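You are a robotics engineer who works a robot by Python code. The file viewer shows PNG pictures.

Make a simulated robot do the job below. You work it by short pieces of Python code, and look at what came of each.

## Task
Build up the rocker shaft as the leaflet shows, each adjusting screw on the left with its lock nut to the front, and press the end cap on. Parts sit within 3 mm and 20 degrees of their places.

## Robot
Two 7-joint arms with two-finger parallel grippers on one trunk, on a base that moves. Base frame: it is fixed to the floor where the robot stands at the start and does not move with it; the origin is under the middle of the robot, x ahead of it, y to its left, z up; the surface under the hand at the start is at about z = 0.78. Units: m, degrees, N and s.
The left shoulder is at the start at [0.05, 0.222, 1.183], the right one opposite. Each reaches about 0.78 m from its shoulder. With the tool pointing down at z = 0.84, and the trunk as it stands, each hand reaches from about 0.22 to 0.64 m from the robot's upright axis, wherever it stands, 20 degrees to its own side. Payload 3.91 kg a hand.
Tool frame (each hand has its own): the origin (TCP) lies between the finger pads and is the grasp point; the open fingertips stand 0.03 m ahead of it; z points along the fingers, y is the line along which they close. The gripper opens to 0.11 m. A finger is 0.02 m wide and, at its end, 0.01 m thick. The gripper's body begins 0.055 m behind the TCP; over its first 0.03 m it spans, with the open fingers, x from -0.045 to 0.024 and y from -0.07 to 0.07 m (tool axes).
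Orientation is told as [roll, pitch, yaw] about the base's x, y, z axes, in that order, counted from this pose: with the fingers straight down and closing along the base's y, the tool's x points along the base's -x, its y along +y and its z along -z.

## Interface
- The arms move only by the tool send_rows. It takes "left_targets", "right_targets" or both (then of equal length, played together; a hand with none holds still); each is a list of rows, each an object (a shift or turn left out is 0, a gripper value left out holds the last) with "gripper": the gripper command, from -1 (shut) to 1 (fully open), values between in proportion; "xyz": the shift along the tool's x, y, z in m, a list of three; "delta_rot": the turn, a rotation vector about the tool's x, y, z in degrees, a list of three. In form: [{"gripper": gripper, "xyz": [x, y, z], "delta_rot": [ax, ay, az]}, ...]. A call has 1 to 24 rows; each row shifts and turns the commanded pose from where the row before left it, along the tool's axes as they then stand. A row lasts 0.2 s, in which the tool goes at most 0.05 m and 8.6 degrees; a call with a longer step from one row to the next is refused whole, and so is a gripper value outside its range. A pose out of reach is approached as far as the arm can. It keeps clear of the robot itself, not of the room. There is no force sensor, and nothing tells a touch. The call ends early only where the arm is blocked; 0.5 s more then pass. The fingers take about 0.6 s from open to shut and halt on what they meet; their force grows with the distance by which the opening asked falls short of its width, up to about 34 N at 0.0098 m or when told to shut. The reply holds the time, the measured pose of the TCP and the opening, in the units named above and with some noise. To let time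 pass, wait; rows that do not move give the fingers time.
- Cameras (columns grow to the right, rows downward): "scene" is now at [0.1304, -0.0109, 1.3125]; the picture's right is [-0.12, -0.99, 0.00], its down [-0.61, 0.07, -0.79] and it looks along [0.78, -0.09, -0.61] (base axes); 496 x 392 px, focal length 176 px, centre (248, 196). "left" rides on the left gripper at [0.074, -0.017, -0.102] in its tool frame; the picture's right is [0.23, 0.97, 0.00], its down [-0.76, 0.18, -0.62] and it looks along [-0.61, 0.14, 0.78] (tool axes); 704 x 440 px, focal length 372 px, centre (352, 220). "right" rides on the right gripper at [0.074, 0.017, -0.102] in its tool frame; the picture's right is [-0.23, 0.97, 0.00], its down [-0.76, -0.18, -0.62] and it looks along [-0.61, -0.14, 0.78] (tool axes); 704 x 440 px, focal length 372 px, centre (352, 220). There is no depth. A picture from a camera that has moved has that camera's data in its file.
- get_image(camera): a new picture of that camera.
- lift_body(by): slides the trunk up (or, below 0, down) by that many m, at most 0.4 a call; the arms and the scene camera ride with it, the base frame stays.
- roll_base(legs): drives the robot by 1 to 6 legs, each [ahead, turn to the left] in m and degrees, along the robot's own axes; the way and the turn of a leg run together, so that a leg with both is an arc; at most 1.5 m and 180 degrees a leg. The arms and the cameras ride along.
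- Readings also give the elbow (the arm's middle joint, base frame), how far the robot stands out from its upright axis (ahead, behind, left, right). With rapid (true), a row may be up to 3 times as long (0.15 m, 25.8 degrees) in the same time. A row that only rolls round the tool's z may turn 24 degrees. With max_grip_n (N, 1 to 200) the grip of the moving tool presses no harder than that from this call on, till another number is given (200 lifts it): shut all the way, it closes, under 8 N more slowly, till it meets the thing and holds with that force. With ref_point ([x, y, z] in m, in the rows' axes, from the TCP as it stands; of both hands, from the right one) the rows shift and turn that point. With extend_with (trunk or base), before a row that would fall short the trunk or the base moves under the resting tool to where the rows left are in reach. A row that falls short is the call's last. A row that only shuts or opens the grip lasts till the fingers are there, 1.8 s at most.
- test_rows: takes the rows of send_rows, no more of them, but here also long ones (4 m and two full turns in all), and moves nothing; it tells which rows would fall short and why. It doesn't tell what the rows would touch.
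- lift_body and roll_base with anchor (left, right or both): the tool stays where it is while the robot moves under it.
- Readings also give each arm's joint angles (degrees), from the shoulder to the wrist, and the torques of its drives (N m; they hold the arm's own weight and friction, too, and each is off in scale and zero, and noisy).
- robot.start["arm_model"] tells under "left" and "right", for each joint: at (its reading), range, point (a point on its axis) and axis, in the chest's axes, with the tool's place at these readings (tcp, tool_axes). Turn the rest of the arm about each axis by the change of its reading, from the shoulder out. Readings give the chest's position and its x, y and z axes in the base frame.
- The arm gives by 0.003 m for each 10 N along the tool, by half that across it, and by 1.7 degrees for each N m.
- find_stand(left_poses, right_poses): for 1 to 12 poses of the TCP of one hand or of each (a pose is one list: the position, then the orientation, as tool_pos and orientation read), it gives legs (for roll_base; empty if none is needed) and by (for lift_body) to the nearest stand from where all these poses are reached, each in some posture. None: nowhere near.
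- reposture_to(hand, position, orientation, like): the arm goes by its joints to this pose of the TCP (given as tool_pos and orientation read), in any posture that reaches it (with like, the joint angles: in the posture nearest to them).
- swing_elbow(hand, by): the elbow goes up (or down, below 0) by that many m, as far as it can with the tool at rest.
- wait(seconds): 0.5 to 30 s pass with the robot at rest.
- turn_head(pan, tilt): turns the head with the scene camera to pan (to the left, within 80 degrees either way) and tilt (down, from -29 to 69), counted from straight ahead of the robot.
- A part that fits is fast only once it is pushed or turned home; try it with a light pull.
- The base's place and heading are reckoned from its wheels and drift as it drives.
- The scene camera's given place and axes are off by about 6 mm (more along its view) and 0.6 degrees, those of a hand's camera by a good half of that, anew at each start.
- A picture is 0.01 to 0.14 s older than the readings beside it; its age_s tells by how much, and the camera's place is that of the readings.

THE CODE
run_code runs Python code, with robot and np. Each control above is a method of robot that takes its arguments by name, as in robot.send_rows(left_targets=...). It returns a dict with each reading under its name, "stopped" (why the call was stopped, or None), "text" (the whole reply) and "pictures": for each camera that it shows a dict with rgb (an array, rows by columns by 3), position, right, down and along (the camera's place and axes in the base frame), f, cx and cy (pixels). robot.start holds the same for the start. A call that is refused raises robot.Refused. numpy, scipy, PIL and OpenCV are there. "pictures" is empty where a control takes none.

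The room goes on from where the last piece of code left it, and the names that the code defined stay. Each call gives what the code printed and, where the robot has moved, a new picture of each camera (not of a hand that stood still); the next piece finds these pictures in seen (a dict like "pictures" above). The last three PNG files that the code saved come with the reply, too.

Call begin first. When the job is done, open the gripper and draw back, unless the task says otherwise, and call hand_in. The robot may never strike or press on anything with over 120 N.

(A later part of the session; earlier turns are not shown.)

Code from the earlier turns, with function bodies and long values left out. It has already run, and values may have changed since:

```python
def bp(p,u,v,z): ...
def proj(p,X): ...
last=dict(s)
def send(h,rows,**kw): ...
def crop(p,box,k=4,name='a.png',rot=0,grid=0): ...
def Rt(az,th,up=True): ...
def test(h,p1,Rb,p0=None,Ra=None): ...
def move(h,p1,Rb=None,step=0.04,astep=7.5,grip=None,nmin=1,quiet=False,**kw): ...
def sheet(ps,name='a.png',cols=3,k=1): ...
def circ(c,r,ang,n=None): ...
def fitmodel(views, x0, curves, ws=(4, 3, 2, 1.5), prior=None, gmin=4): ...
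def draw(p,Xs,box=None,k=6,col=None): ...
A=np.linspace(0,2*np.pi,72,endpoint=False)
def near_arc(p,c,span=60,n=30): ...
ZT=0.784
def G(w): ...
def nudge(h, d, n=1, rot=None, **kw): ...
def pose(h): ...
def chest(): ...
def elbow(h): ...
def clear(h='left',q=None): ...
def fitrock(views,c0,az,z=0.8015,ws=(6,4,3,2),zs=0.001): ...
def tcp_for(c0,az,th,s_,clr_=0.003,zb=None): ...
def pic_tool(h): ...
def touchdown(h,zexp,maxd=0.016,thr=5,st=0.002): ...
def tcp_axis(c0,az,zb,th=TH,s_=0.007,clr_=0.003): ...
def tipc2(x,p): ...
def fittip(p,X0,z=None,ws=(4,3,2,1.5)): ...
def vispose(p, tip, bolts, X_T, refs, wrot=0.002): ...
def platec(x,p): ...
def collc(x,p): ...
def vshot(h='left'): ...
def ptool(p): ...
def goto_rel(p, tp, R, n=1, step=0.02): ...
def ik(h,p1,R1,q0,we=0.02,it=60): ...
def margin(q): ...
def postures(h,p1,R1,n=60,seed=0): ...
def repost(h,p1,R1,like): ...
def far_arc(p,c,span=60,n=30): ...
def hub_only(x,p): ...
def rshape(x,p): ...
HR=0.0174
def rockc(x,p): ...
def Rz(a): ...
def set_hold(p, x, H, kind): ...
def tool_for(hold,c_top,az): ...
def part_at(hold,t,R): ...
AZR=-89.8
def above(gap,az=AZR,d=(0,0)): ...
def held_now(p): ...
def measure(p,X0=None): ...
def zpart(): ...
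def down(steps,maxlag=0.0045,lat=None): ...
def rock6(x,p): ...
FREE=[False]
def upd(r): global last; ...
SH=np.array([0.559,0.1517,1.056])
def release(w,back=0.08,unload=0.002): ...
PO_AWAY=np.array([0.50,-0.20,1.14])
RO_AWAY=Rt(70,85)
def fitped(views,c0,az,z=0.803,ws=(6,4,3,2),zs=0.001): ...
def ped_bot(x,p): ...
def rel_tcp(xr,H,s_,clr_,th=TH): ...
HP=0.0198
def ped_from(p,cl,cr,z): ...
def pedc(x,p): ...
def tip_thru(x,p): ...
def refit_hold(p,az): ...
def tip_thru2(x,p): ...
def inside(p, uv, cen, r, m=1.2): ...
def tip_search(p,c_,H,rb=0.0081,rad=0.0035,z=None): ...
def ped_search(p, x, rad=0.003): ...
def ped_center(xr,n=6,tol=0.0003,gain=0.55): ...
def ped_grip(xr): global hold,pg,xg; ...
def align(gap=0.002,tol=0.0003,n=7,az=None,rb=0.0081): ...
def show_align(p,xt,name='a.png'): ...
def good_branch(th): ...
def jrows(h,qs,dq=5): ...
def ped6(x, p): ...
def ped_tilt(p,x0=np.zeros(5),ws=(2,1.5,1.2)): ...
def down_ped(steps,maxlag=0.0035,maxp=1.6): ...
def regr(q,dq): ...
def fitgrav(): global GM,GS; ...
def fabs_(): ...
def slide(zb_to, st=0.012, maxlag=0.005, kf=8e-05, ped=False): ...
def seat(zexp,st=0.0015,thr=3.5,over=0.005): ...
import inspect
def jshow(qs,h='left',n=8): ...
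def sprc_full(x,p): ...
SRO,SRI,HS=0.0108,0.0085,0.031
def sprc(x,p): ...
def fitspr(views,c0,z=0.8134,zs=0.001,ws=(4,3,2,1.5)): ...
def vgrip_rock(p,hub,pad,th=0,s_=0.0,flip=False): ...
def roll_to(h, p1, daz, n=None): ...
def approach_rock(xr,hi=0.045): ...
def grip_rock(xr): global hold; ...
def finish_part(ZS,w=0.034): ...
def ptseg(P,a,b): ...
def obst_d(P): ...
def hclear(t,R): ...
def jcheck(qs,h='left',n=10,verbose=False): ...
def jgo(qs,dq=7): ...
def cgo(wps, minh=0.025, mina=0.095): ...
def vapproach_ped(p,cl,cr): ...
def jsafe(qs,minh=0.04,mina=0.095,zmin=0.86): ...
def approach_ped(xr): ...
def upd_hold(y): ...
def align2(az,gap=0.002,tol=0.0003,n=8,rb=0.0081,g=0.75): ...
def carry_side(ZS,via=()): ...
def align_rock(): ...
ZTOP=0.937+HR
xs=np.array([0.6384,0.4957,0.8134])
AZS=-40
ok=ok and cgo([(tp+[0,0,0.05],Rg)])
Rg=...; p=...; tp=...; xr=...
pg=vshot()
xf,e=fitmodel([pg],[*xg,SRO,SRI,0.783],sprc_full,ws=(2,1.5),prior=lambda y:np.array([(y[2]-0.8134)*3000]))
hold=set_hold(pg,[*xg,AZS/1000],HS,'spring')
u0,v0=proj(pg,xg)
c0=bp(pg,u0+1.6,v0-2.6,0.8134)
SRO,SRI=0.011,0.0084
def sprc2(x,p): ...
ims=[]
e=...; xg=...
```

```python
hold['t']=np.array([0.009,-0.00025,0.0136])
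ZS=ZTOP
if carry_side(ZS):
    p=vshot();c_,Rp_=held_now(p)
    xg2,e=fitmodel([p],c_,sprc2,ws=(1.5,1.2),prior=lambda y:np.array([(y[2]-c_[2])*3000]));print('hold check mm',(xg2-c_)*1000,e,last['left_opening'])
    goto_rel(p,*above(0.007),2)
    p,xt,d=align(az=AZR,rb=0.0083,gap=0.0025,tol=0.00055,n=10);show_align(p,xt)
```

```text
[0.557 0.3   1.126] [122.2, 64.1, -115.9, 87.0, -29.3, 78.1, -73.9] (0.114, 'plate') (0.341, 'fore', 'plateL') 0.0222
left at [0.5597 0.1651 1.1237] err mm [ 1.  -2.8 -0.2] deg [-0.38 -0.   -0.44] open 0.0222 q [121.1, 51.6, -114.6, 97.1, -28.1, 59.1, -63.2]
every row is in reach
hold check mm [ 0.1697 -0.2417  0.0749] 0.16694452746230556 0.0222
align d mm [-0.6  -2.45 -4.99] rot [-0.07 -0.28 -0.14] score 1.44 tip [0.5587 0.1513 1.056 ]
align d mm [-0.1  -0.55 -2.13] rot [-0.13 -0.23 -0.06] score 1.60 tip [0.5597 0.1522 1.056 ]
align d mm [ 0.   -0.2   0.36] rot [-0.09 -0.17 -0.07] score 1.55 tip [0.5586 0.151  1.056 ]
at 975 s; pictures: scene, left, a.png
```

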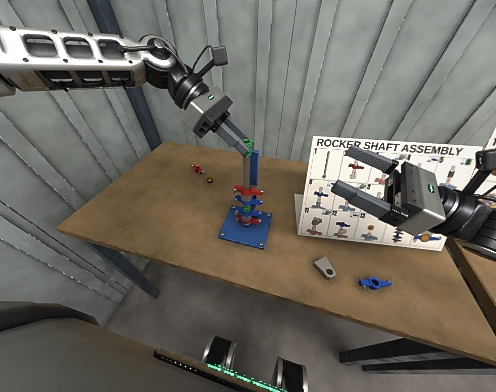

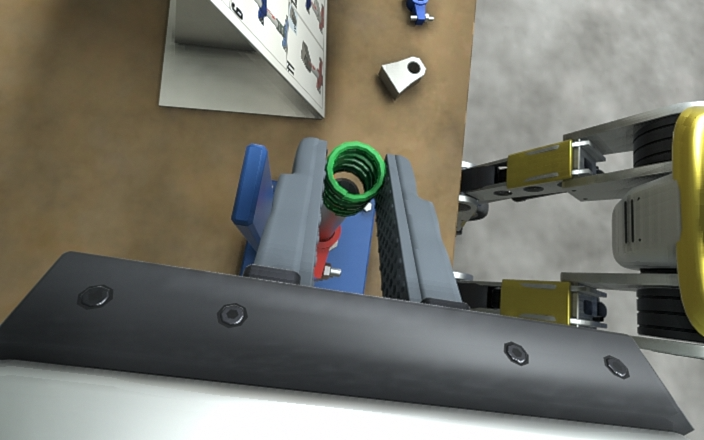

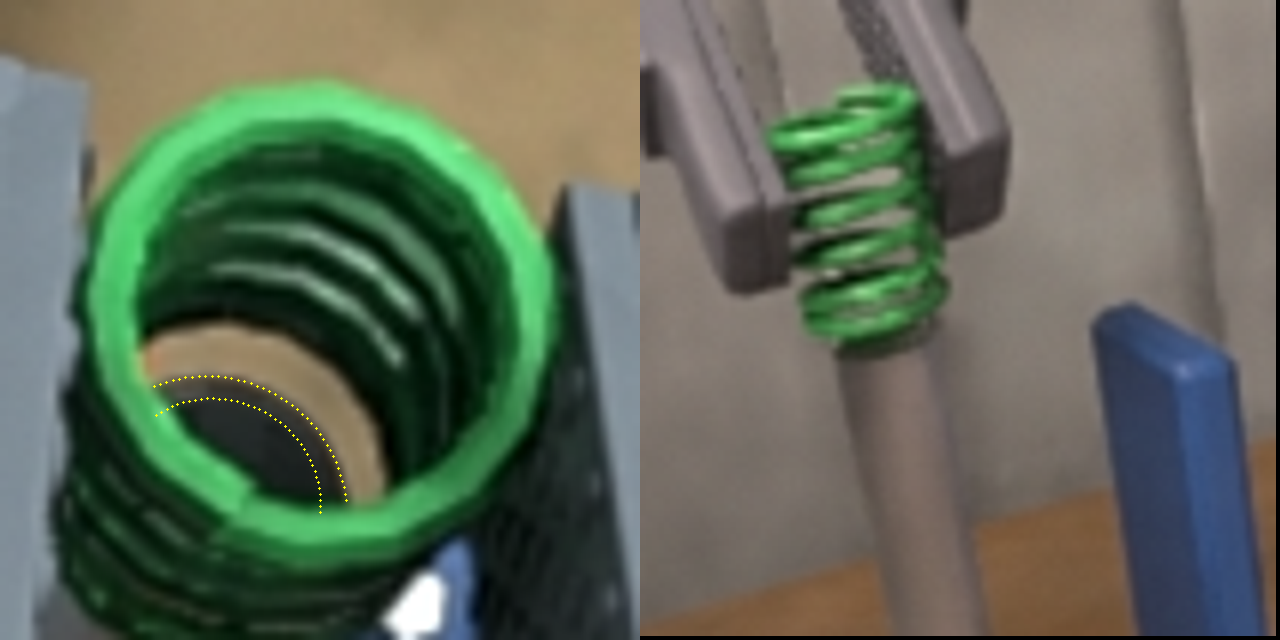

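```python
FREE[0]=False
ok=down([0.002,0.002,0.002,0.002,0.003,0.004,0.006,0.008,0.008]);F=fabs_();print(ok,F)
if ok and np.linalg.norm(F)<7: zb=finish_part(ZS+0.001,0.032)
```

```text
bottom 1.0565 lag 0.4 xy [-0.4  0.7] tilt [ 0.2 -0.1] F [ 0.8 -0.7  0.4] 0.0222
  bottom 1.0546 lag 0.5 xy [0.4 0.1] tilt [ 0.2 -0.2] F [ 1.  -0.8  0.4] 0.0222
  bottom 1.0524 lag 0.2 xy [-0.5  0.8] tilt [ 0.2 -0.1] F [ 1.1 -0.9  0.2] 0.0222
  bottom 1.0513 lag 1.2 xy [-0.  -0.1] tilt [ 0.2 -0.2] F [ 0.9 -0.8  0.5] 0.0222
  bottom 1.0477 lag 0.6 xy [-0.5  0.7] tilt [ 0.2 -0.1] F [ 1.2 -1.1  0.3] 0.0222
  bottom 1.0432 lag 0.1 xy [-0.5  1.1] tilt [ 0.1 -0.2] F [ 1.1 -0.9 -0. ] 0.0222
  bottom 1.0382 lag 1.1 xy [0.2 1.4] tilt [ 0.3 -0.1] F [-0.6  0.9  0.4] 0.0222
  bottom 1.0287 lag -0.5 xy [0.4 0.7] tilt [ 0.2 -0.2] F [1.1 0.9 0.1] 0.0222
  bottom 1.0205 lag -0.6 xy [0.8 0.8] tilt [ 0.3 -0.1] F [0.3 0.8 0.4] 0.0222
True [-0.2599  0.5316  0.4879]
  bottom 1.0094 lag 0.9 xy [-0.7  0.8] F [-0.3 -0.1  0.6] 0.0222 
  bottom 0.9973 lag -0.2 xy [-0.6  1.1] F [-0.6  1.   1. ] 0.0222 
  bottom 0.9859 lag 0.6 xy [0.5 1.6] F [-0.4 -0.2  0.8] 0.0222 
  bottom 0.9733 lag -0.6 xy [0.8 1.2] F [-0.7  0.8  0.9] 0.0222 
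  bottom 0.9605 lag -0.9 xy [0.  0.3] F [ 0.2  0.8 -0.2] 0.0222 
True
  seat: bottom 0.9596 (4.2 mm over) [-0.4  0.8  0.9]
  seat: bottom 0.9573 (1.9 mm over) [-0.8  1.1  1.1]
  seat: bottom 0.9554 (0.0 mm over) [-0.1 -0.1  0. ]
  seat: bottom 0.9552 (-0.2 mm over) [-0.2 -0.4  1.4]
  seat: bottom 0.9555 (0.1 mm over) [-1.2  1.5  4.6]
0.9555473331926893
open 0.0324
at 991 s; pictures: scene, left, a.png
```

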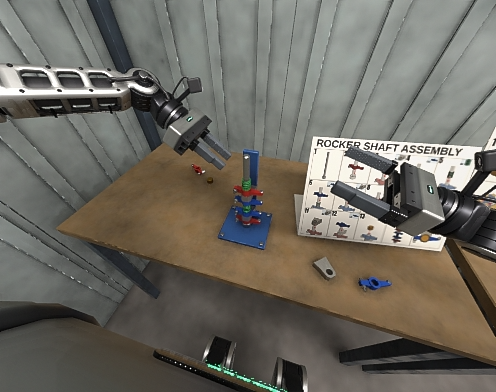

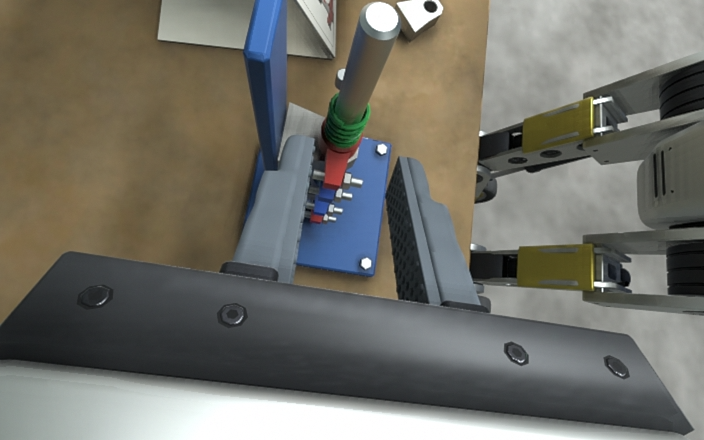

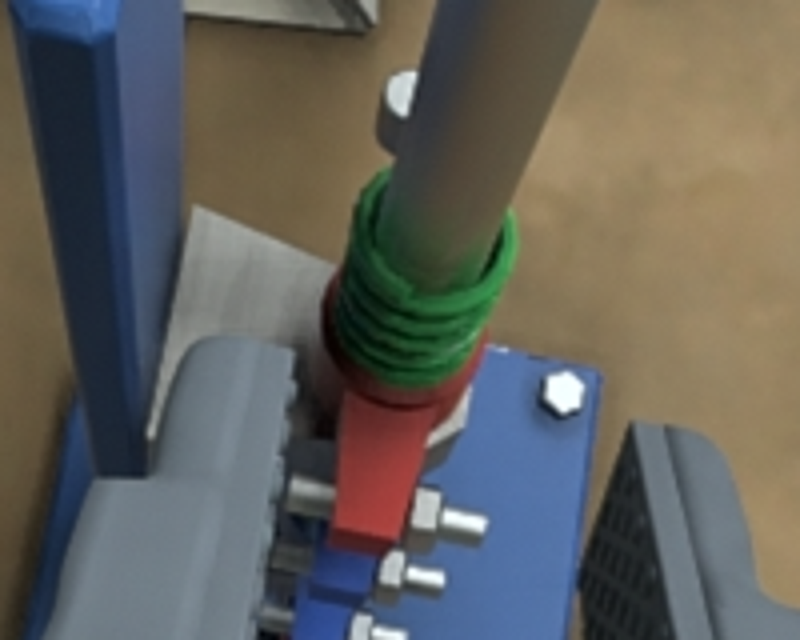

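```python
ZTOP=0.9865
tp,Rg=tcp_axis(red1,red1[3]*1000,ZT);print(tp,hclear(tp,Rg),chest()[0])
for dz in (0,0.06,0.12):
    print('trunk down',dz)
    ps=postures('left',tp+[0,0,dz],Rg,50)
    ps=sorted(ps,key=lambda m:-clear('left',m[1])[0])
    for m in ps[:4]: print('  ',round(m[0]),m[1],m[2],clear('left',m[1]))
```

```text
[0.7808 0.4376 0.8139] (0.063, 'stack') [0.1104 0.0336 1.1534]
trunk down 0
trunk down 0.06
   35 [ 71.  23. -82.  37.  27. -65. -94.] [0.42 0.36 1.07] (0.158, 'fore', 'plateL')
   0 [  67.   22.  -67.   37. -164.   67.   82.] [0.42 0.36 1.05] (0.158, 'fore', 'plateL')
   0 [  67.   22.  -67.   37. -164.   67.   82.] [0.42 0.36 1.05] (0.158, 'fore', 'plateL')
   33 [  80.   22. -110.   37. -131.   60.   94.] [0.43 0.36 1.1 ] (0.157, 'fore', 'plateL')
trunk down 0.12
   32 [  86.   27. -107.   46. -132.   67.   91.] [0.43 0.38 1.13] (0.166, 'fore', 'plateL')
   0 [  70.   26.  -63.   46. -164.   75.   77.] [0.42 0.37 1.07] (0.166, 'fore', 'plateL')
   0 [  70.   26.  -63.   46. -164.   75.   77.] [0.42 0.37 1.07] (0.166, 'fore', 'plateL')
   39 [  67.   24.  -54.   46.    9.  -76. -106.] [0.41 0.37 1.05] (0.162, 'fore', 'plateL')
at 991 s; pictures: none, as the robot has not moved
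```

```python
ok=cgo([([0.60,0.40,1.06],Rt(-65,50))],minh=0.02)
send('left',[{'gripper':G(0.052)}])
r=upd(robot.lift_body(by=-0.08,anchor='right'));print(r['stopped'],chest()[0],pose('left')[0],pose('right')[0],last['left_joint angles'])
Q1=ik('left',[0.68,0.46,0.97],Rt(0,55),[70,65,-85,85,20,-30,-100])
Q2=ik('left',tp+[0,0,0.06],Rg,[71,23,-82,37,27,-65,-94])
jcheck([Q1,Q2])
```

```text
[0.602 0.402 1.06 ] [113.7, 72.6, -116.1, 80.4, -36.4, 65.8, -71.3] (0.179, 'stack') (0.39, 'fore', 'plateL') 0.0324
None [0.11   0.0336 1.0721] [0.6027 0.4017 0.9789] [ 0.5015 -0.0603  1.0901] [117.9, 71.9, -121.4, 80.4, -34.4, 65.3, -72.2]
[  95.   75.  -94.   96.   65.  -40. -147.] [0.68 0.46 0.97] hand (0.148, 'stack') arm (0.299, 'fore', 'plateL') zmin 0.970 elbow [0.25 0.54 1.08]
[ 78.  28. -80.  48.  30. -75. -98.] [0.781 0.438 0.874] hand (0.071, 'plate') arm (0.165, 'fore', 'plateL') zmin 0.874 elbow [0.42 0.39 1.02]
at 995 s; pictures: scene, left
```

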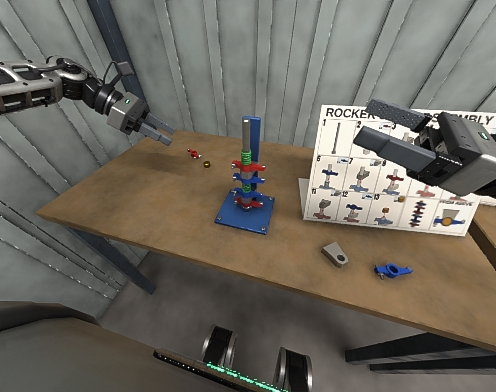

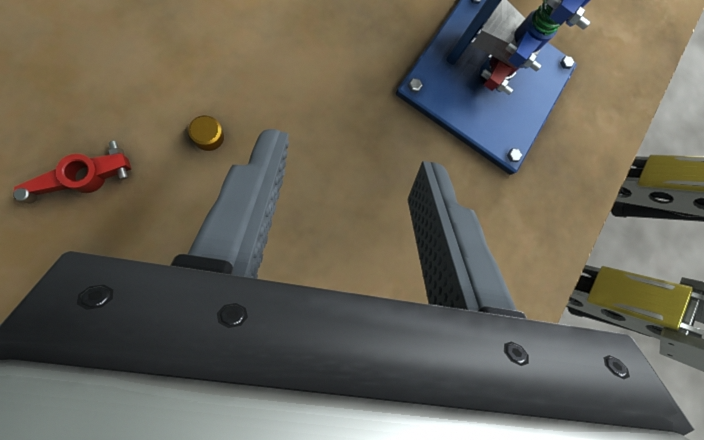

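```python
ok=jgo([Q1,Q2],6)
p=vshot();xr,e=fitrock([p],red1[:3],red1[3]*1000,z=0.8);print(ok,xr,e,chest()[0])
draw(p,[k[0] for k in rockc(xr,p)]).save('a.png')
tp,Rg=tcp_axis(xr,xr[3]*1000,ZT);print(test('left',tp,Rg))
```

```text
[0.68  0.46  0.969] [134.9, 66.4, -146.6, 95.9, 70.0, -25.2, -136.7] (0.2, 'stack') (0.3, 'fore', 'plateL') 0.0522
[0.782 0.438 0.871] [91.6, 26.5, -116.2, 47.4, 55.5, -65.1, -87.6] (0.072, 'stack') (0.165, 'fore', 'plateL') 0.0522
True [0.7914 0.4502 0.7986 0.0552] 0.07163687996555226 [0.1097 0.0337 1.0753]
every row is in reach
at 1004 s; pictures: scene, left, a.png
```

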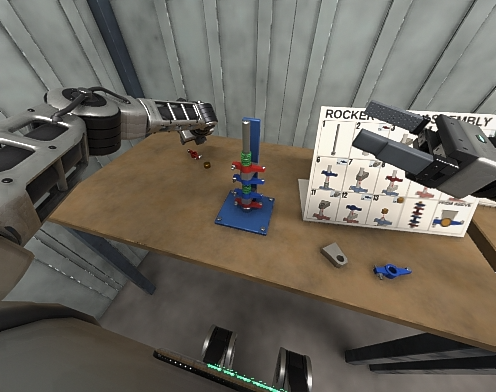

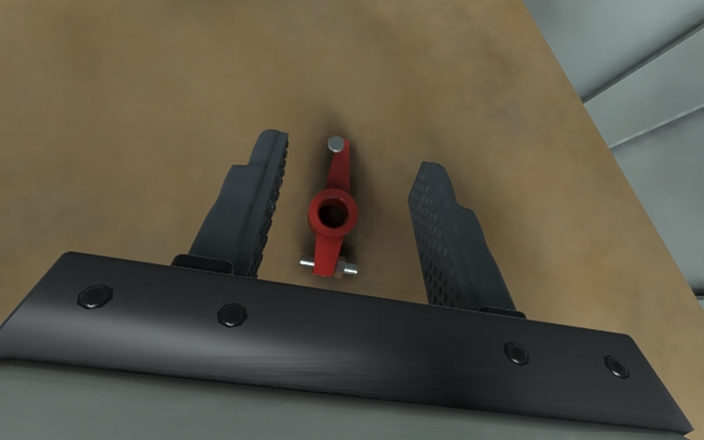

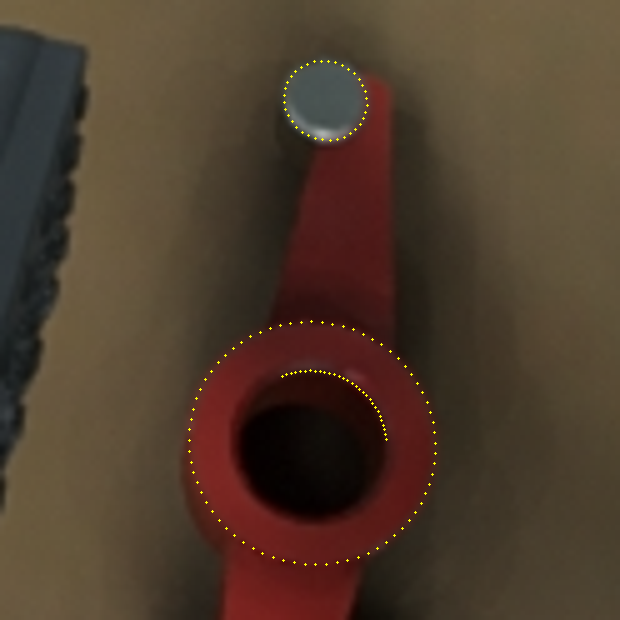

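```python
p,xr=approach_rock(xr,hi=0.035)
print(fabs_(),hclear(*pose('left')))
grip_rock(xr)
```

```text
every row is in reach
left at [0.7816 0.438  0.8502] err mm [-0.7  0.9  1.3] deg [ 0.2  -0.06  0.03] open 0.0522 q [89.0, 25.5, -116.2, 45.4, 54.5, -63.5, -86.4]
   min clearance (0.163, 'fore', 'plateL') elbow [0.4286 0.3727 1.0606]
[0.7913 0.4512 0.7988 0.0552] 0.09253048113069717
[0.791  0.4502 0.7994 0.0553] 0.088704219745595
[0.7915 0.45   0.7992 0.0553] 0.07365753835804414 to go (tool) [-0.4086 -0.4492 -0.8628]
[-0.1392 -0.4565  1.1157] (0.064, 'stack')
0.0265 [0.7917 0.45   0.799  0.0553] 0.08527532130137694
[-0.0016 -0.0001  0.021 ] [ 0.7662 -0.0012 -0.6427]
at 1010 s; pictures: scene, left, a.png
```

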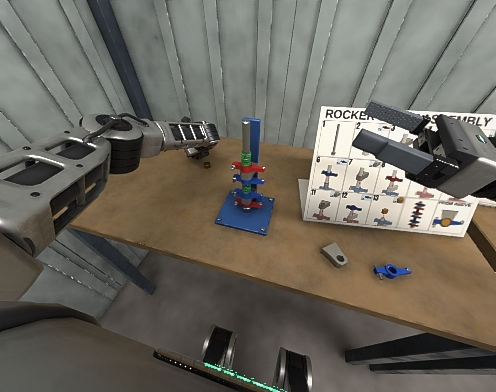

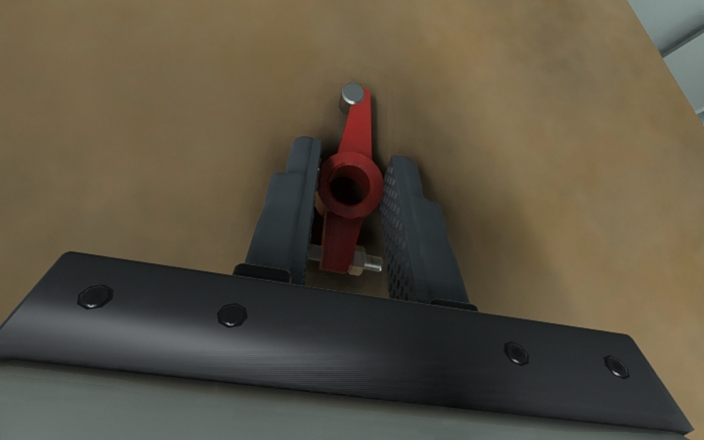

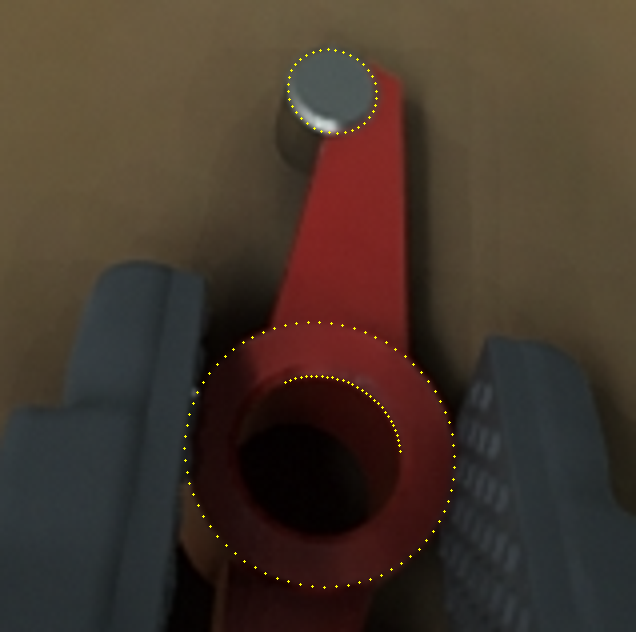

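```python
nudge('left',[0,0,0.02],3);FREE[0]=True;nudge('left',[0,0,0.05],2)
ok=cgo([([0.68,0.46,0.96],Rt(5,52))])
r=upd(robot.lift_body(by=1.153-chest()[0][2],anchor='right'));print(r['stopped'],chest()[0],pose('left')[0],pose('right')[0],last['left_joint angles'])
Q1=ik('left',[0.60,0.42,1.08],Rt(-65,50),[100,70,-100,80,-40,65,-70])
jcheck([Q1],verbose=True)
```

```text
[0.679 0.459 0.96 ] [110.3, 71.5, -114.9, 96.6, 61.9, -39.8, -135.7] (0.192, 'stack') (0.284, 'fore', 'plateL') 0.0265
None [0.1098 0.0329 1.1484] [0.6807 0.4577 1.0362] [ 0.502  -0.0604  1.0912] [112.9, 71.0, -117.8, 96.5, 62.6, -39.5, -135.4]
    [0.706 0.458 1.078] (0.214, 'stack') (0.309, 'fore', 'plateL')
    [0.721 0.451 1.119] (0.221, 'plate') (0.32, 'fore', 'plateL')
    [0.724 0.438 1.152] (0.223, 'plate') (0.331, 'fore', 'plateL')
    [0.719 0.421 1.174] (0.222, 'plate') (0.342, 'fore', 'plateL')
    [0.707 0.403 1.183] (0.219, 'plate') (0.354, 'fore', 'plateL')
    [0.69  0.389 1.179] (0.218, 'plate') (0.365, 'fore', 'plateL')
    [0.671 0.381 1.163] (0.198, 'plate') (0.377, 'fore', 'plateL')
    [0.649 0.383 1.138] (0.183, 'plate') (0.389, 'fore', 'plateL')
    [0.626 0.396 1.109] (0.185, 'plate') (0.402, 'fore', 'plateL')
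    [0.6  0.42 1.08] (0.202, 'stack') (0.414, 'fore', 'plateL')
[105.  73. -99.  76. -42.  74. -68.] [0.6  0.42 1.08] hand (0.183, 'plate') arm (0.309, 'fore', 'plateL') zmin 1.078 elbow [0.25 0.54 1.17]
at 1016 s; pictures: scene, left
```

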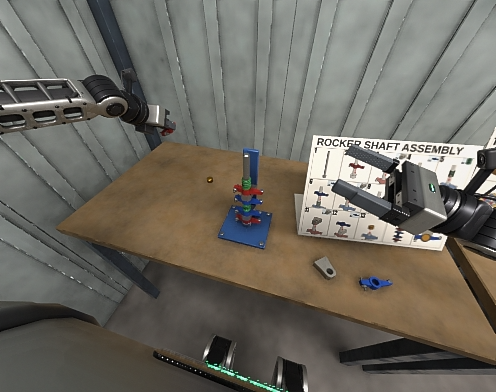

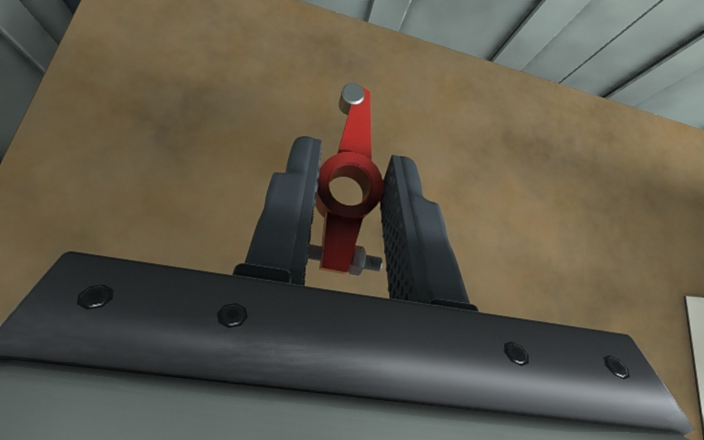

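```python
ZS=ZTOP
ok=jgo([Q1],6)
tA,RA=above(0.035)
ok=ok and cgo([(tA+[0,0.13,0],RA)],minh=0.04)
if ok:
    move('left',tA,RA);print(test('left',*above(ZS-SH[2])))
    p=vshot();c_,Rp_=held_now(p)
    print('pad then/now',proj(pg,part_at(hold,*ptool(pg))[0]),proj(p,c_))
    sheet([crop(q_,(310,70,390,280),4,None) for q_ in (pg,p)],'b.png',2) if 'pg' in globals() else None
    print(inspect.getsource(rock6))
```

```text
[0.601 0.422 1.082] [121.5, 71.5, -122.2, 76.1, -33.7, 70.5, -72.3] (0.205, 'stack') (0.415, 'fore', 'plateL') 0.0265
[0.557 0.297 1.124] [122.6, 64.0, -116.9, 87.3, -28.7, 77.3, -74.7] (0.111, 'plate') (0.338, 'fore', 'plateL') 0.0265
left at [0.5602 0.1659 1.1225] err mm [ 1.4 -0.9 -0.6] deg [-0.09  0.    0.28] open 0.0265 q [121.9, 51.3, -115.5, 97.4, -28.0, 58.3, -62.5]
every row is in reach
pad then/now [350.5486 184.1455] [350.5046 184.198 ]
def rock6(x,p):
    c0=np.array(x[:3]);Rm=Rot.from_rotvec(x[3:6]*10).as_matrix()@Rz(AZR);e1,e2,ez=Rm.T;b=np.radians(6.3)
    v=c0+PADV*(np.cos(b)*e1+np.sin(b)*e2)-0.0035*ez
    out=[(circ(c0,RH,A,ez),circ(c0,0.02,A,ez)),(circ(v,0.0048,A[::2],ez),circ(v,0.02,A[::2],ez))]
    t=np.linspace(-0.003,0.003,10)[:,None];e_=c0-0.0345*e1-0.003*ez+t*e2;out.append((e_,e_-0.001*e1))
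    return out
at 1024 s; pictures: scene, left, b.png
```

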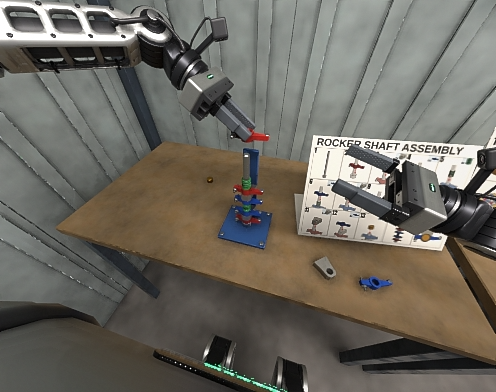

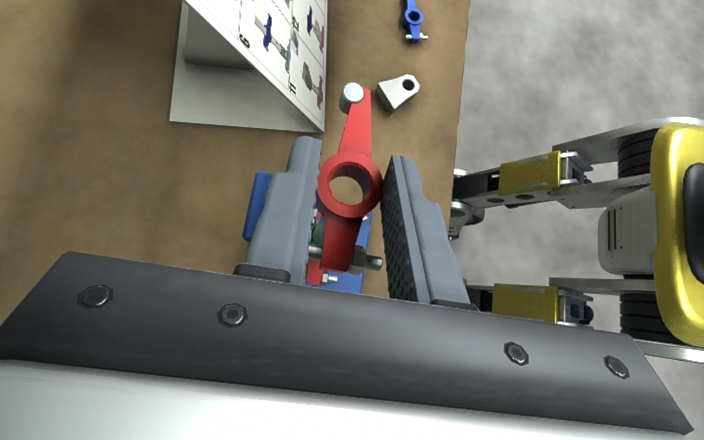

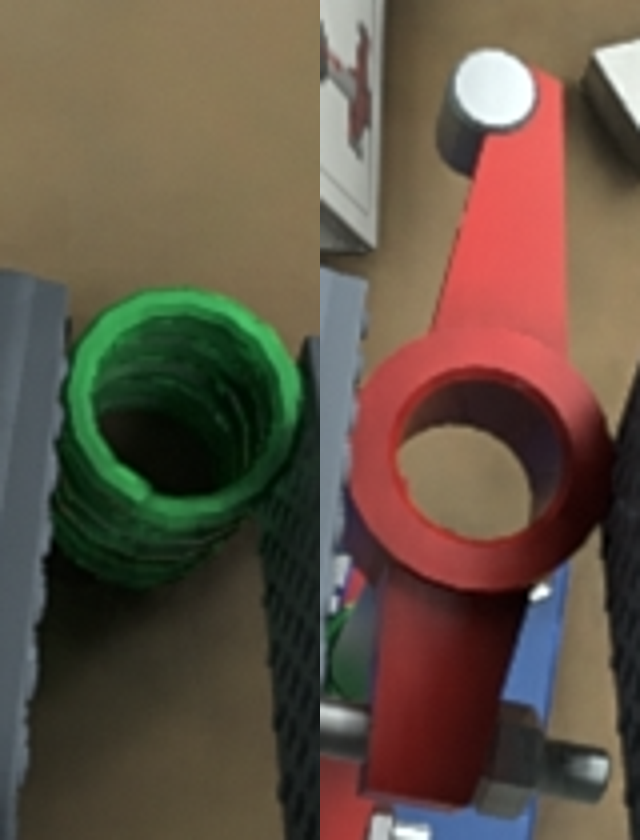

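```python
d=align_rock()
if d is not None and np.linalg.norm(d[:2])<0.0006:
    FREE[0]=False
    ok=down([0.002,0.002,0.002,0.002,0.003,0.004,0.006,0.008]);F=fabs_();print(ok,F)
```

```text
hold check mm [ 0.0635 -0.0924  0.0586] -89.9433450096566 0.10588052005148291 0.0265
align d mm [-0.45 -0.05 -4.17] rot [-0.05 -0.1  -0.18] score 1.80 tip [0.5581 0.151  1.056 ]
align d mm [ 0.65  0.65 -0.82] rot [-0.06  0.05 -0.18] score 1.78 tip [0.5591 0.1525 1.056 ]
align d mm [ 0.95 -0.1  -0.69] rot [-0.02 -0.06 -0.25] score 1.81 tip [0.5598 0.1522 1.056 ]
align d mm [ 0.5   0.65 -2.12] rot [ 0.03 -0.03 -0.19] score 1.87 tip [0.559  0.1517 1.056 ]
align d mm [-0.75 -1.25 -1.11] rot [ 0.04 -0.   -0.26] score 1.78 tip [0.5594 0.1518 1.056 ]
align d mm [-0.1   0.2   0.88] rot [ 0.03 -0.04 -0.15] score 1.83 tip [0.5606 0.1513 1.056 ]
  bottom 1.0560 lag 0.6 xy [ 0.6 -0.6] tilt [ 0.1 -0. ] F [ 0.9 -1.8 -0.4] 0.0265
  bottom 1.0534 lag 0.0 xy [-0.2 -0.7] tilt [0.  0.1] F [ 1.6 -2.9 -1.2] 0.0265
  bottom 1.0525 lag 1.1 xy [-0.8 -0.1] tilt [0.1 0.1] F [ 0.  -0.1  0.1] 0.0265
  bottom 1.0488 lag -0.6 xy [-0.4 -0. ] tilt [ 0. -0.] F [ 1.5 -2.3 -0.6] 0.0265
  bottom 1.0472 lag 0.8 xy [-1.   0.2] tilt [ 0. -0.] F [ 1.7 -3.   0.1] 0.0265
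  bottom 1.0422 lag -0.2 xy [-0.6  0.3] tilt [-0. -0.] F [ 1.  -1.2 -0. ] 0.0265
  bottom 1.0357 lag -0.7 xy [-0.2  0.4] tilt [0.4 0.2] F [ 1.3 -2.2  0.2] 0.0265
  bottom 1.0281 lag -0.3 xy [-1.   0.4] tilt [0.4 0.3] F [ 3.9 -4.5 -0.9] 0.0265
True [ 1.7462 -2.1351 -0.486 ]
at 1035 s; pictures: scene, left, a.png
```

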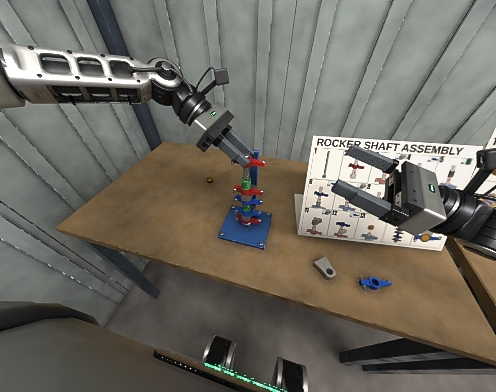

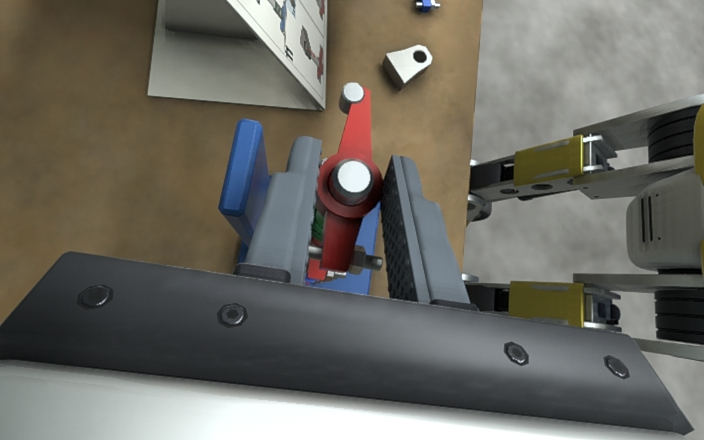

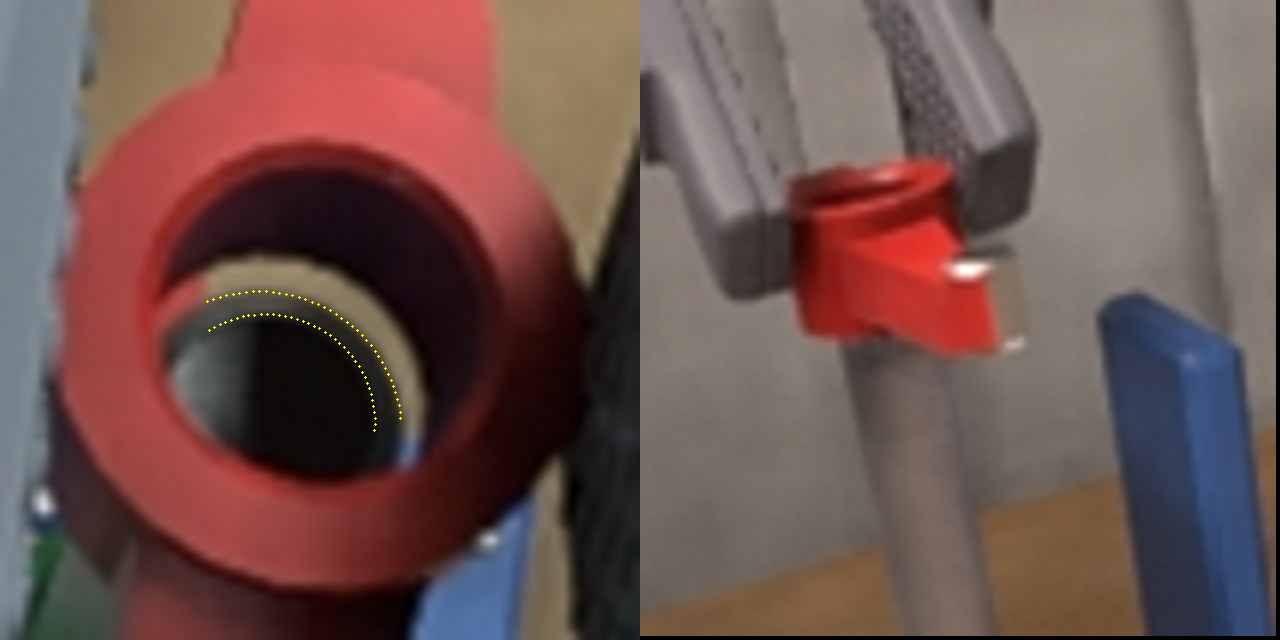

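```python
zb=finish_part(ZS)
```

```text
bottom 1.0172 lag 1.1 xy [-0.6  0.2] F [ 1.3 -1.9  0.6] 0.0265 
  bottom 1.0053 lag 0.1 xy [-0.2  0.1] F [ 1.  -2.1  0.2] 0.0265 
  bottom 0.9909 lag -2.4 xy [-0.5  1. ] F [-0.9  0.8 -0.1] 0.0265 
True
  seat: bottom 0.9903 (3.8 mm over) [-0.7  1.1 -0.1]
  seat: bottom 0.9892 (2.7 mm over) [-0.7  0.8 -0.4]
  seat: bottom 0.9876 (1.1 mm over) [-0.7  0.9 -0.3]
  seat: bottom 0.9872 (0.7 mm over) [-0.7  0.2  2.8]
  seat: bottom 0.9874 (0.9 mm over) [0.9 0.2 3.3]
  seat: bottom 0.9863 (-0.2 mm over) [-1.1  0.7  7. ]
0.9862784014045428
open 0.0337
at 1044 s; pictures: scene, left, a.png
```

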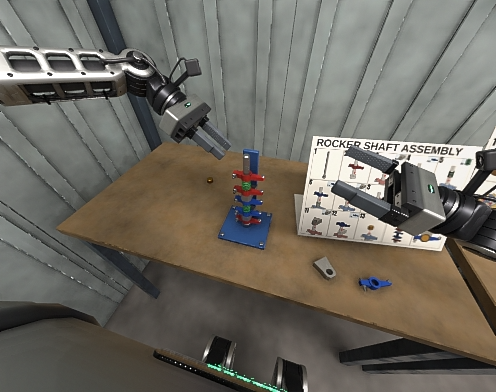

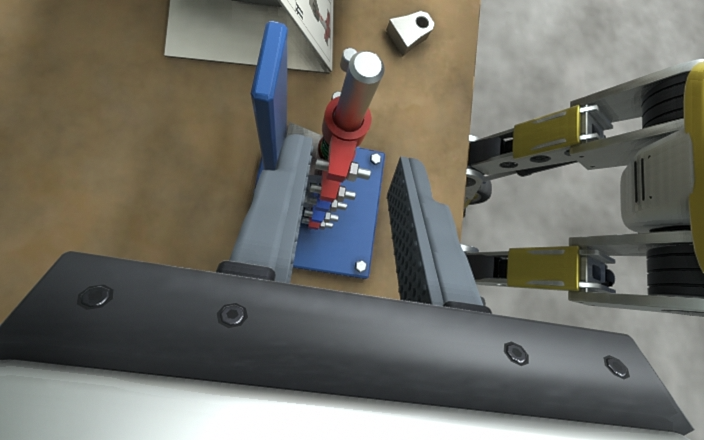

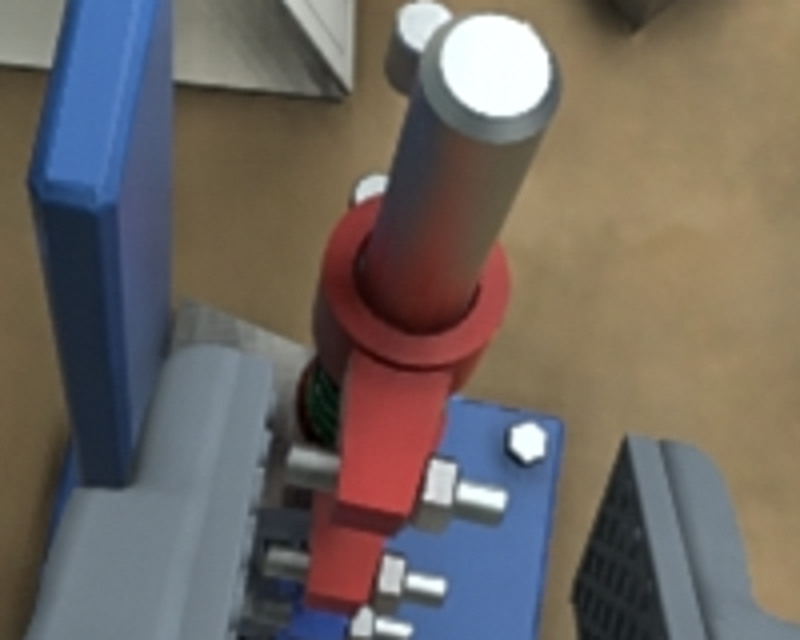

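```python
ZTOP=1.005
PO_FAR=np.array([0.44,-0.38,1.14])
print(test('right',PO_AWAY,RO_AWAY));move('right',PO_AWAY,RO_AWAY)
txt=test('right',PO_FAR,Rt(45,85));print(txt)
if txt.startswith('every'): move('right',PO_FAR,Rt(45,85))
print(elbow('right'))
for az,th in ((40,0),(-140,0),(40,15)):
    tp,Rg=tcp_for([0.468,-0.096],az,th,0.01 if az>0 else -0.01,0.004)
    print(az,th,hclear(tp,Rg))
    for m in postures('left',tp,Rg,25)[:5]: print('  ',round(m[0]),m[1],m[2],clear('left',m[1]))
tp,Rg=tcp_axis([0.47,-0.22],-75,ZT);print('blue3',hclear(tp,Rg))
for m in postures('left',tp,Rg,25)[:5]: print('  ',round(m[0]),m[1],m[2],clear('left',m[1]))
```

```text
every row is in reach
right at [ 0.4998 -0.2     1.1387] err mm [-0.2  0.  -1.3] deg [0.25 0.09 0.13] open 0.1101 q [84.7, 94.6, -84.4, 119.2, -6.6, 44.5, -84.7]
every row is in reach
right at [ 0.4393 -0.3802  1.1409] err mm [-0.7 -0.2  0.9] deg [-0.39 -0.12 -0.24] open 0.1101 q [86.5, 123.4, -86.7, 113.2, -4.2, 53.8, -87.0]
[ 0.0249 -0.4523  1.1599]
40 0 (0.073, 'leaf')
   14 [  67.   -9.  -91.   74. -112.   86.  123.] [0.42 0.19 1.03] (0.125, 'fore', 'shaft')
   10 [  47.  -13.  -67.   74.   39. -103.  -69.] [0.37 0.17 0.96] (0.166, 'fore', 'shaft')
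   7 [  41.  -16.  -60.   74.   28. -107.  -75.] [0.35 0.16 0.94] (0.183, 'fore', 'shaft')
   3 [  97.  -20. -128.   74.  -69.   54.  124.] [0.43 0.14 1.17] (0.15, 'fore', 'shaft')
-140 0 (0.067, 'leaf')
   6 [  92.  -17. -121.   74.  -78.   60.  -54.] [0.44 0.16 1.15] (0.136, 'fore', 'shaft')
   6 [  39.  -17.  -58.   74. -154.  108.  -77.] [0.34 0.16 0.94] (0.189, 'fore', 'shaft')
   0 [  34.  -21.  -52.   74. -164.  110.  -83.] [0.32 0.14 0.93] (0.208, 'fore', 'shaft')
   0 [  34.  -21.  -52.   74. -164.  110.  -83.] [0.32 0.14 0.93] (0.208, 'fore', 'shaft')
40 15 (0.075, 'leaf')
   7 [  68.  -16.  -97.   73. -121.   94.  131.] [0.42 0.16 1.04] (0.142, 'fore', 'shaft')
   5 [  46.  -18.  -73.   73.   26. -109.  -66.] [0.36 0.15 0.96] (0.192, 'fore', 'shaft')
   5 [  45.  -18.  -73.   73.   25. -109.  -66.] [0.36 0.15 0.96] (0.195, 'fore', 'shaft')
   0 [  40.  -20.  -67.   73. -164.  111.  108.] [0.34 0.14 0.94] (0.211, 'fore', 'shaft')
blue3 (0.072, 'leaf')
   18 [  40.   -5.  -76.   81. -144.   46.    2.] [0.35 0.21 0.92] (0.183, 'fore', 'shaft')
   17 [  64.   -6. -104.   81.   39.  -30. -145.] [0.42 0.21 1.02] (0.139, 'fore', 'shaft')
   16 [  68.   -7. -109.   81.   38.  -27. -138.] [0.43 0.21 1.03] (0.134, 'fore', 'shaft')
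   12 [  25.  -11.  -60.   81. -151.   54.  -16.] [0.29 0.18 0.89] (0.204, 'fore', 'leafleft')
   10 [  81.  -13. -124.   81.   25.  -19. -107.] [0.44 0.18 1.09] (0.123, 'fore', 'shaft')
at 1047 s; pictures: scene, right
```

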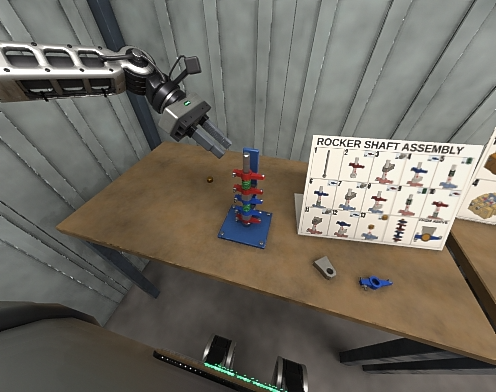

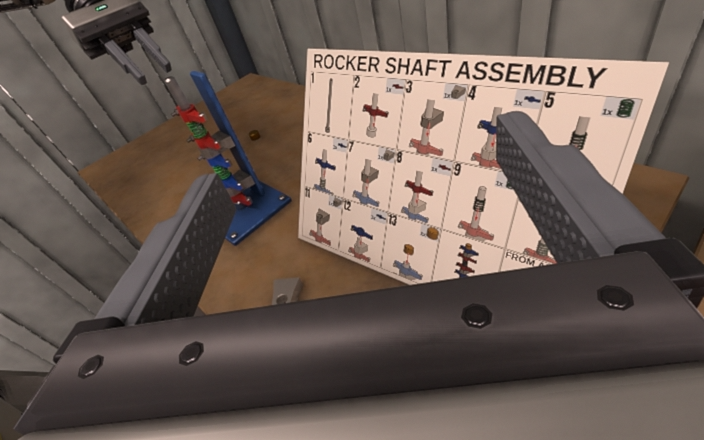

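```python
ok=cgo([([0.53,0.29,1.06],Rt(-90,42))],minh=0.02)
send('left',[{'gripper':G(0.06)}])
ok=ok and cgo([([0.46,0.30,1.0],Rt(-90,20)),([0.41,0.20,0.96],Rt(-90,0)),([0.41,0.04,0.92],Rt(-80,0)),([0.43,-0.04,0.90],Rt(-20,0)),([0.476,-0.09,0.89],Rt(40,0))])
p=vshot();print(ok,elbow('left'))
```

```text
[0.53  0.291 1.061] [123.2, 67.8, -121.7, 99.0, -38.7, 70.5, -71.3] (0.08, 'stack') (0.297, 'fore', 'plateL') 0.0337
[0.46  0.301 1.003] [127.0, 74.8, -124.3, 120.6, -66.1, 74.0, -50.9] (0.1, 'stack') (0.263, 'fore', 'shaft') 0.0597
[0.409 0.202 0.961] [122.2, 45.8, -123.6, 135.5, -80.7, 68.1, -9.7] (0.057, 'stack') (0.182, 'fore', 'shaft') 0.0597
[0.409 0.04  0.919] [109.8, 9.6, -115.9, 117.7, -81.4, 61.8, 20.1] (0.064, 'stack') (0.169, 'fore', 'shaft') 0.0597
[ 0.427 -0.041  0.9  ] [108.1, -6.2, -116.5, 100.2, -74.9, 59.9, 76.6] (0.104, 'stack') (0.174, 'fore', 'shaft') 0.0597
[ 0.477 -0.089  0.89 ] [104.1, -15.5, -118.5, 79.0, -68.0, 62.2, 124.4] (0.098, 'stack') (0.17, 'fore', 'shaft') 0.0597
True [0.4358 0.1662 1.2067]
at 1059 s; pictures: scene, left
```

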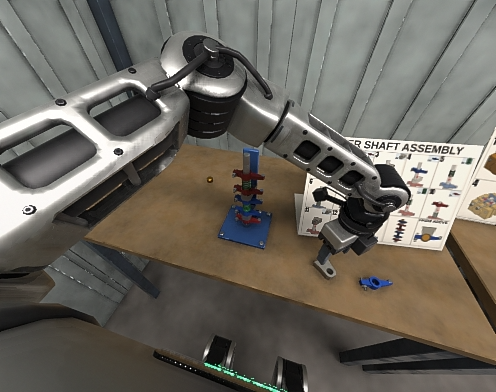

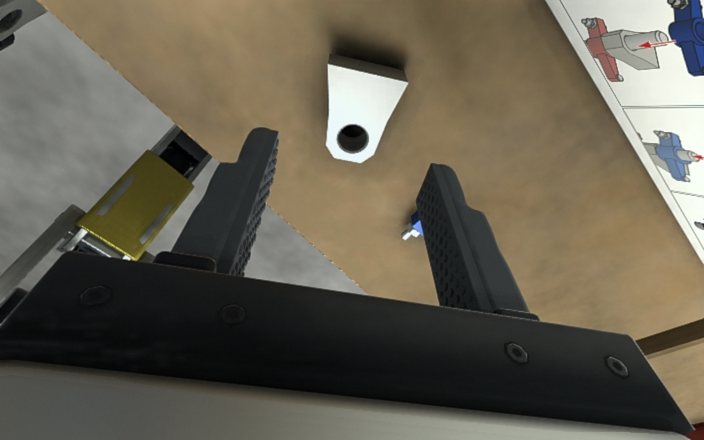

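```python
c0,az,w=ped_from(p,(328.5,64),(408,82),0.8025);tp,Rg=tcp_for(c0,az,0,0.010,0.004);txt=test('left',tp,Rg);print(txt)
if txt.startswith('every'):
    p,xr=vapproach_ped(p,(328.5,64),(408,82));print(last['left_joint angles'],elbow('left'))
```

```text
every row is in reach
[ 0.4704 -0.1036  0.8025] 40.66733011536443 0.04055564839237346
[ 0.4699 -0.1043  0.8     0.0406] 0.06297253613620199
[ 0.4686 -0.1038  0.801   0.0405] 0.042157101234554795 (0.149, 'fore', 'shaft') (0.084, 'leaf')
[ 0.4691 -0.1037  0.8025  0.0402] 0.08028945556856944 (0.136, 'fore', 'shaft') (0.077, 'leaf')
[ 0.4682 -0.1035  0.8025  0.04  ] 0.14474252520544623 (0.132, 'fore', 'shaft') (0.075, 'leaf')
to go (tool) [-0.1321  0.4982  0.2163]
[88.4, -16.8, -117.6, 71.5, -82.1, 64.2, 125.9] [0.4374 0.1594 1.1339]
at 1063 s; pictures: scene, left, a.png
```

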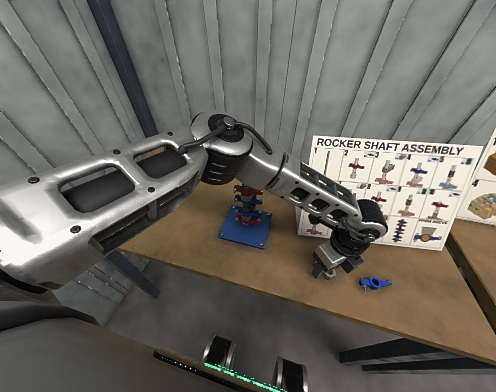

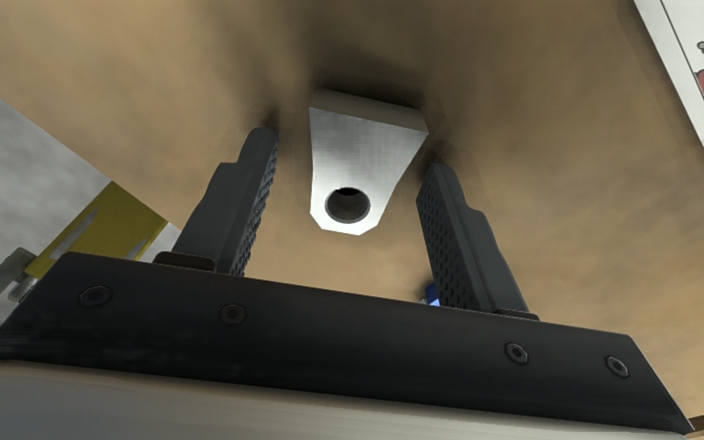

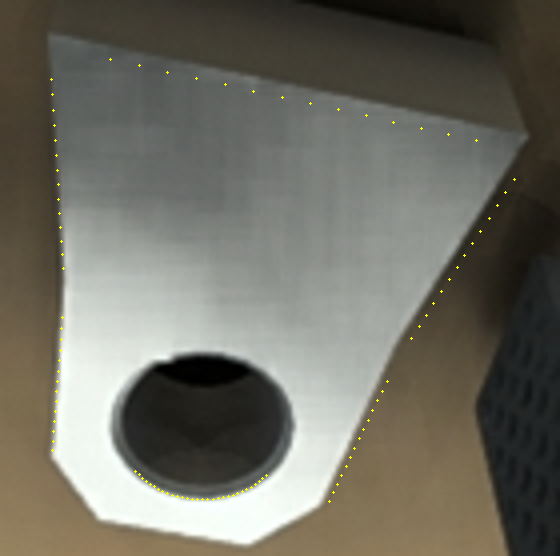

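```python
FREE[0]=False
send('left',[{'gripper':G(0.042)}],max_grip_n=10);send('left',[{'gripper':-1}],max_grip_n=10);send('left',[{'gripper':-1}]*2,max_grip_n=25)
pg=vshot();xg,e=fitped([pg],xr[:3],xr[3]*1000,z=0.8025,ws=(4,3,2));print(last['left_opening'],xg,e)
hold=set_hold(pg,xg,HP,'ped');zg=ptool(pg)[0][2]
nudge('left',[0,0,0.015],3);FREE[0]=True
p=vshot();y,e=ped_tilt(p);print(last['left_opening'],y[:3]*1000,np.degrees(y[3:]*10),e)
if 0.032<last['left_opening']<0.036 and abs(np.degrees(y[3]*10))<1.5:
    ok=cgo([([0.45,-0.06,0.865],Rt(0,0)),([0.43,0.0,0.865],Rt(-45,0)),([0.42,0.06,0.87],Rt(-85,0)),([0.42,0.20,0.87],Rt(-90,0)),([0.46,0.33,0.865],Rt(-70,0)),([0.61,0.38,0.85],Rt(0,0))])
    p=vshot();y,e=ped_tilt(p);print(ok,last['left_opening'],y[:3]*1000,np.degrees(y[3:]*10),e)
```

```text
0.0336 [ 0.4678 -0.1032  0.8025  0.0403] 0.11934129730398248
0.0336 [ 0.0247 -0.0085 -0.0094] [ 0.0491 -0.0307] 0.07005379971990702
[ 0.449 -0.06   0.863] [95.6, -7.8, -113.5, 90.0, -84.1, 65.9, 94.5] (0.104, 'leaf') (0.137, 'fore', 'shaft') 0.0336
[0.428 0.    0.864] [97.4, 2.6, -115.3, 105.6, -89.5, 64.2, 55.1] (0.078, 'stack') (0.134, 'fore', 'shaft') 0.0336
[0.42  0.06  0.869] [99.8, 13.6, -117.8, 116.4, -92.3, 63.1, 14.7] (0.049, 'stack') (0.137, 'fore', 'shaft') 0.0336
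[0.422 0.2   0.869] [105.1, 42.8, -127.1, 129.7, -98.7, 62.2, -6.1] (0.043, 'stack') (0.146, 'fore', 'shaft') 0.0336
tight [0.46, 0.33, 0.865] (0.023, 'stack') (0.144, 'fore', 'shaft')
False 0.0336 [ 0.048   0.0064 -0.0393] [0.3366 0.0327] 0.1333569859652973
at 1077 s; pictures: scene, left
```

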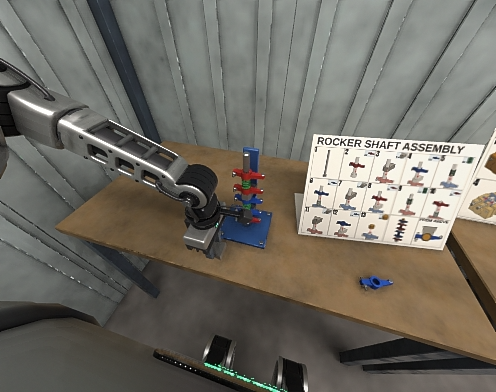

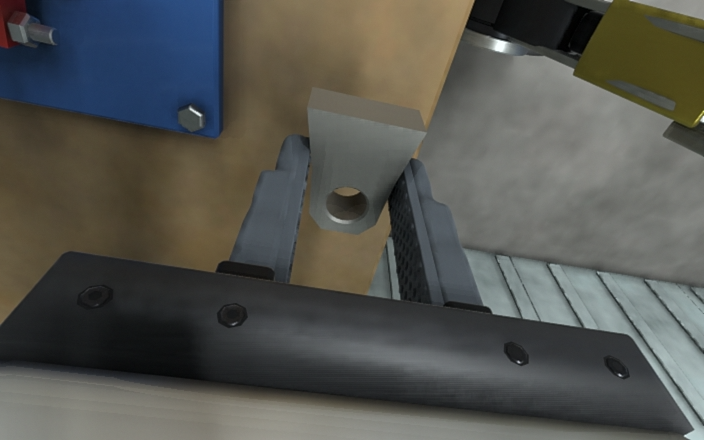

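```python
ok=cgo([([0.42,0.33,0.87],Rt(-90,0)),([0.49,0.39,0.865],Rt(-65,0)),([0.61,0.38,0.85],Rt(0,0))])
p=vshot();y,e=ped_tilt(p);print(ok,last['left_opening'],y[:3]*1000,np.degrees(y[3:]*10),e)
if ok:
    z=pic_tool('left')[0][2];nudge('left',[0,0,zg+0.006-z],4)
    FREE[0]=False
    td=touchdown('left',zg);print(td,zg)
    if td:
        nudge('left',[0,0,0.002]);send('left',[{'gripper':G(0.06)}])
        p=vshot();c_,_=held_now(p);xr,e=fitped([p],c_,0,z=0.8025,ws=(4,3,2));print(xr,e);xped=xr.copy()
        nudge('left',[0,0,0.02],2);nudge('left',[0,0,0.08],3);FREE[0]=True
```

```text
[0.418 0.33  0.871] [100.8, 73.9, -123.3, 129.3, -103.0, 70.6, -34.2] (0.09, 'stack') (0.225, 'fore', 'shaft') 0.0336
[0.489 0.39  0.864] [98.7, 71.1, -119.6, 108.9, -94.2, 69.0, -28.1] (0.11, 'stack') (0.246, 'fore', 'plateL') 0.0336
[0.609 0.379 0.849] [90.7, 49.1, -114.3, 76.6, -83.6, 67.0, 24.6] (0.119, 'stack') (0.207, 'fore', 'plateL') 0.0336
True 0.0336 [ 0.0277 -0.054  -0.0297] [-0.0139 -0.0783] 0.1074565077757178
  z 0.8197 lag 0.9 [ 1.  -0.1 -1.5]
  z 0.8173 lag 0.6 [ 1.3  0.1 -1.1]
  z 0.8174 lag 2.6 [-0.8  0.2  4.1]
  z 0.8188 lag 6.0 [-1.8 -1.1  7.4]
True 0.8183163898356643
[0.5969 0.3785 0.7992 0.0005] 0.16743759672690595
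at 1092 s; pictures: scene, left
```

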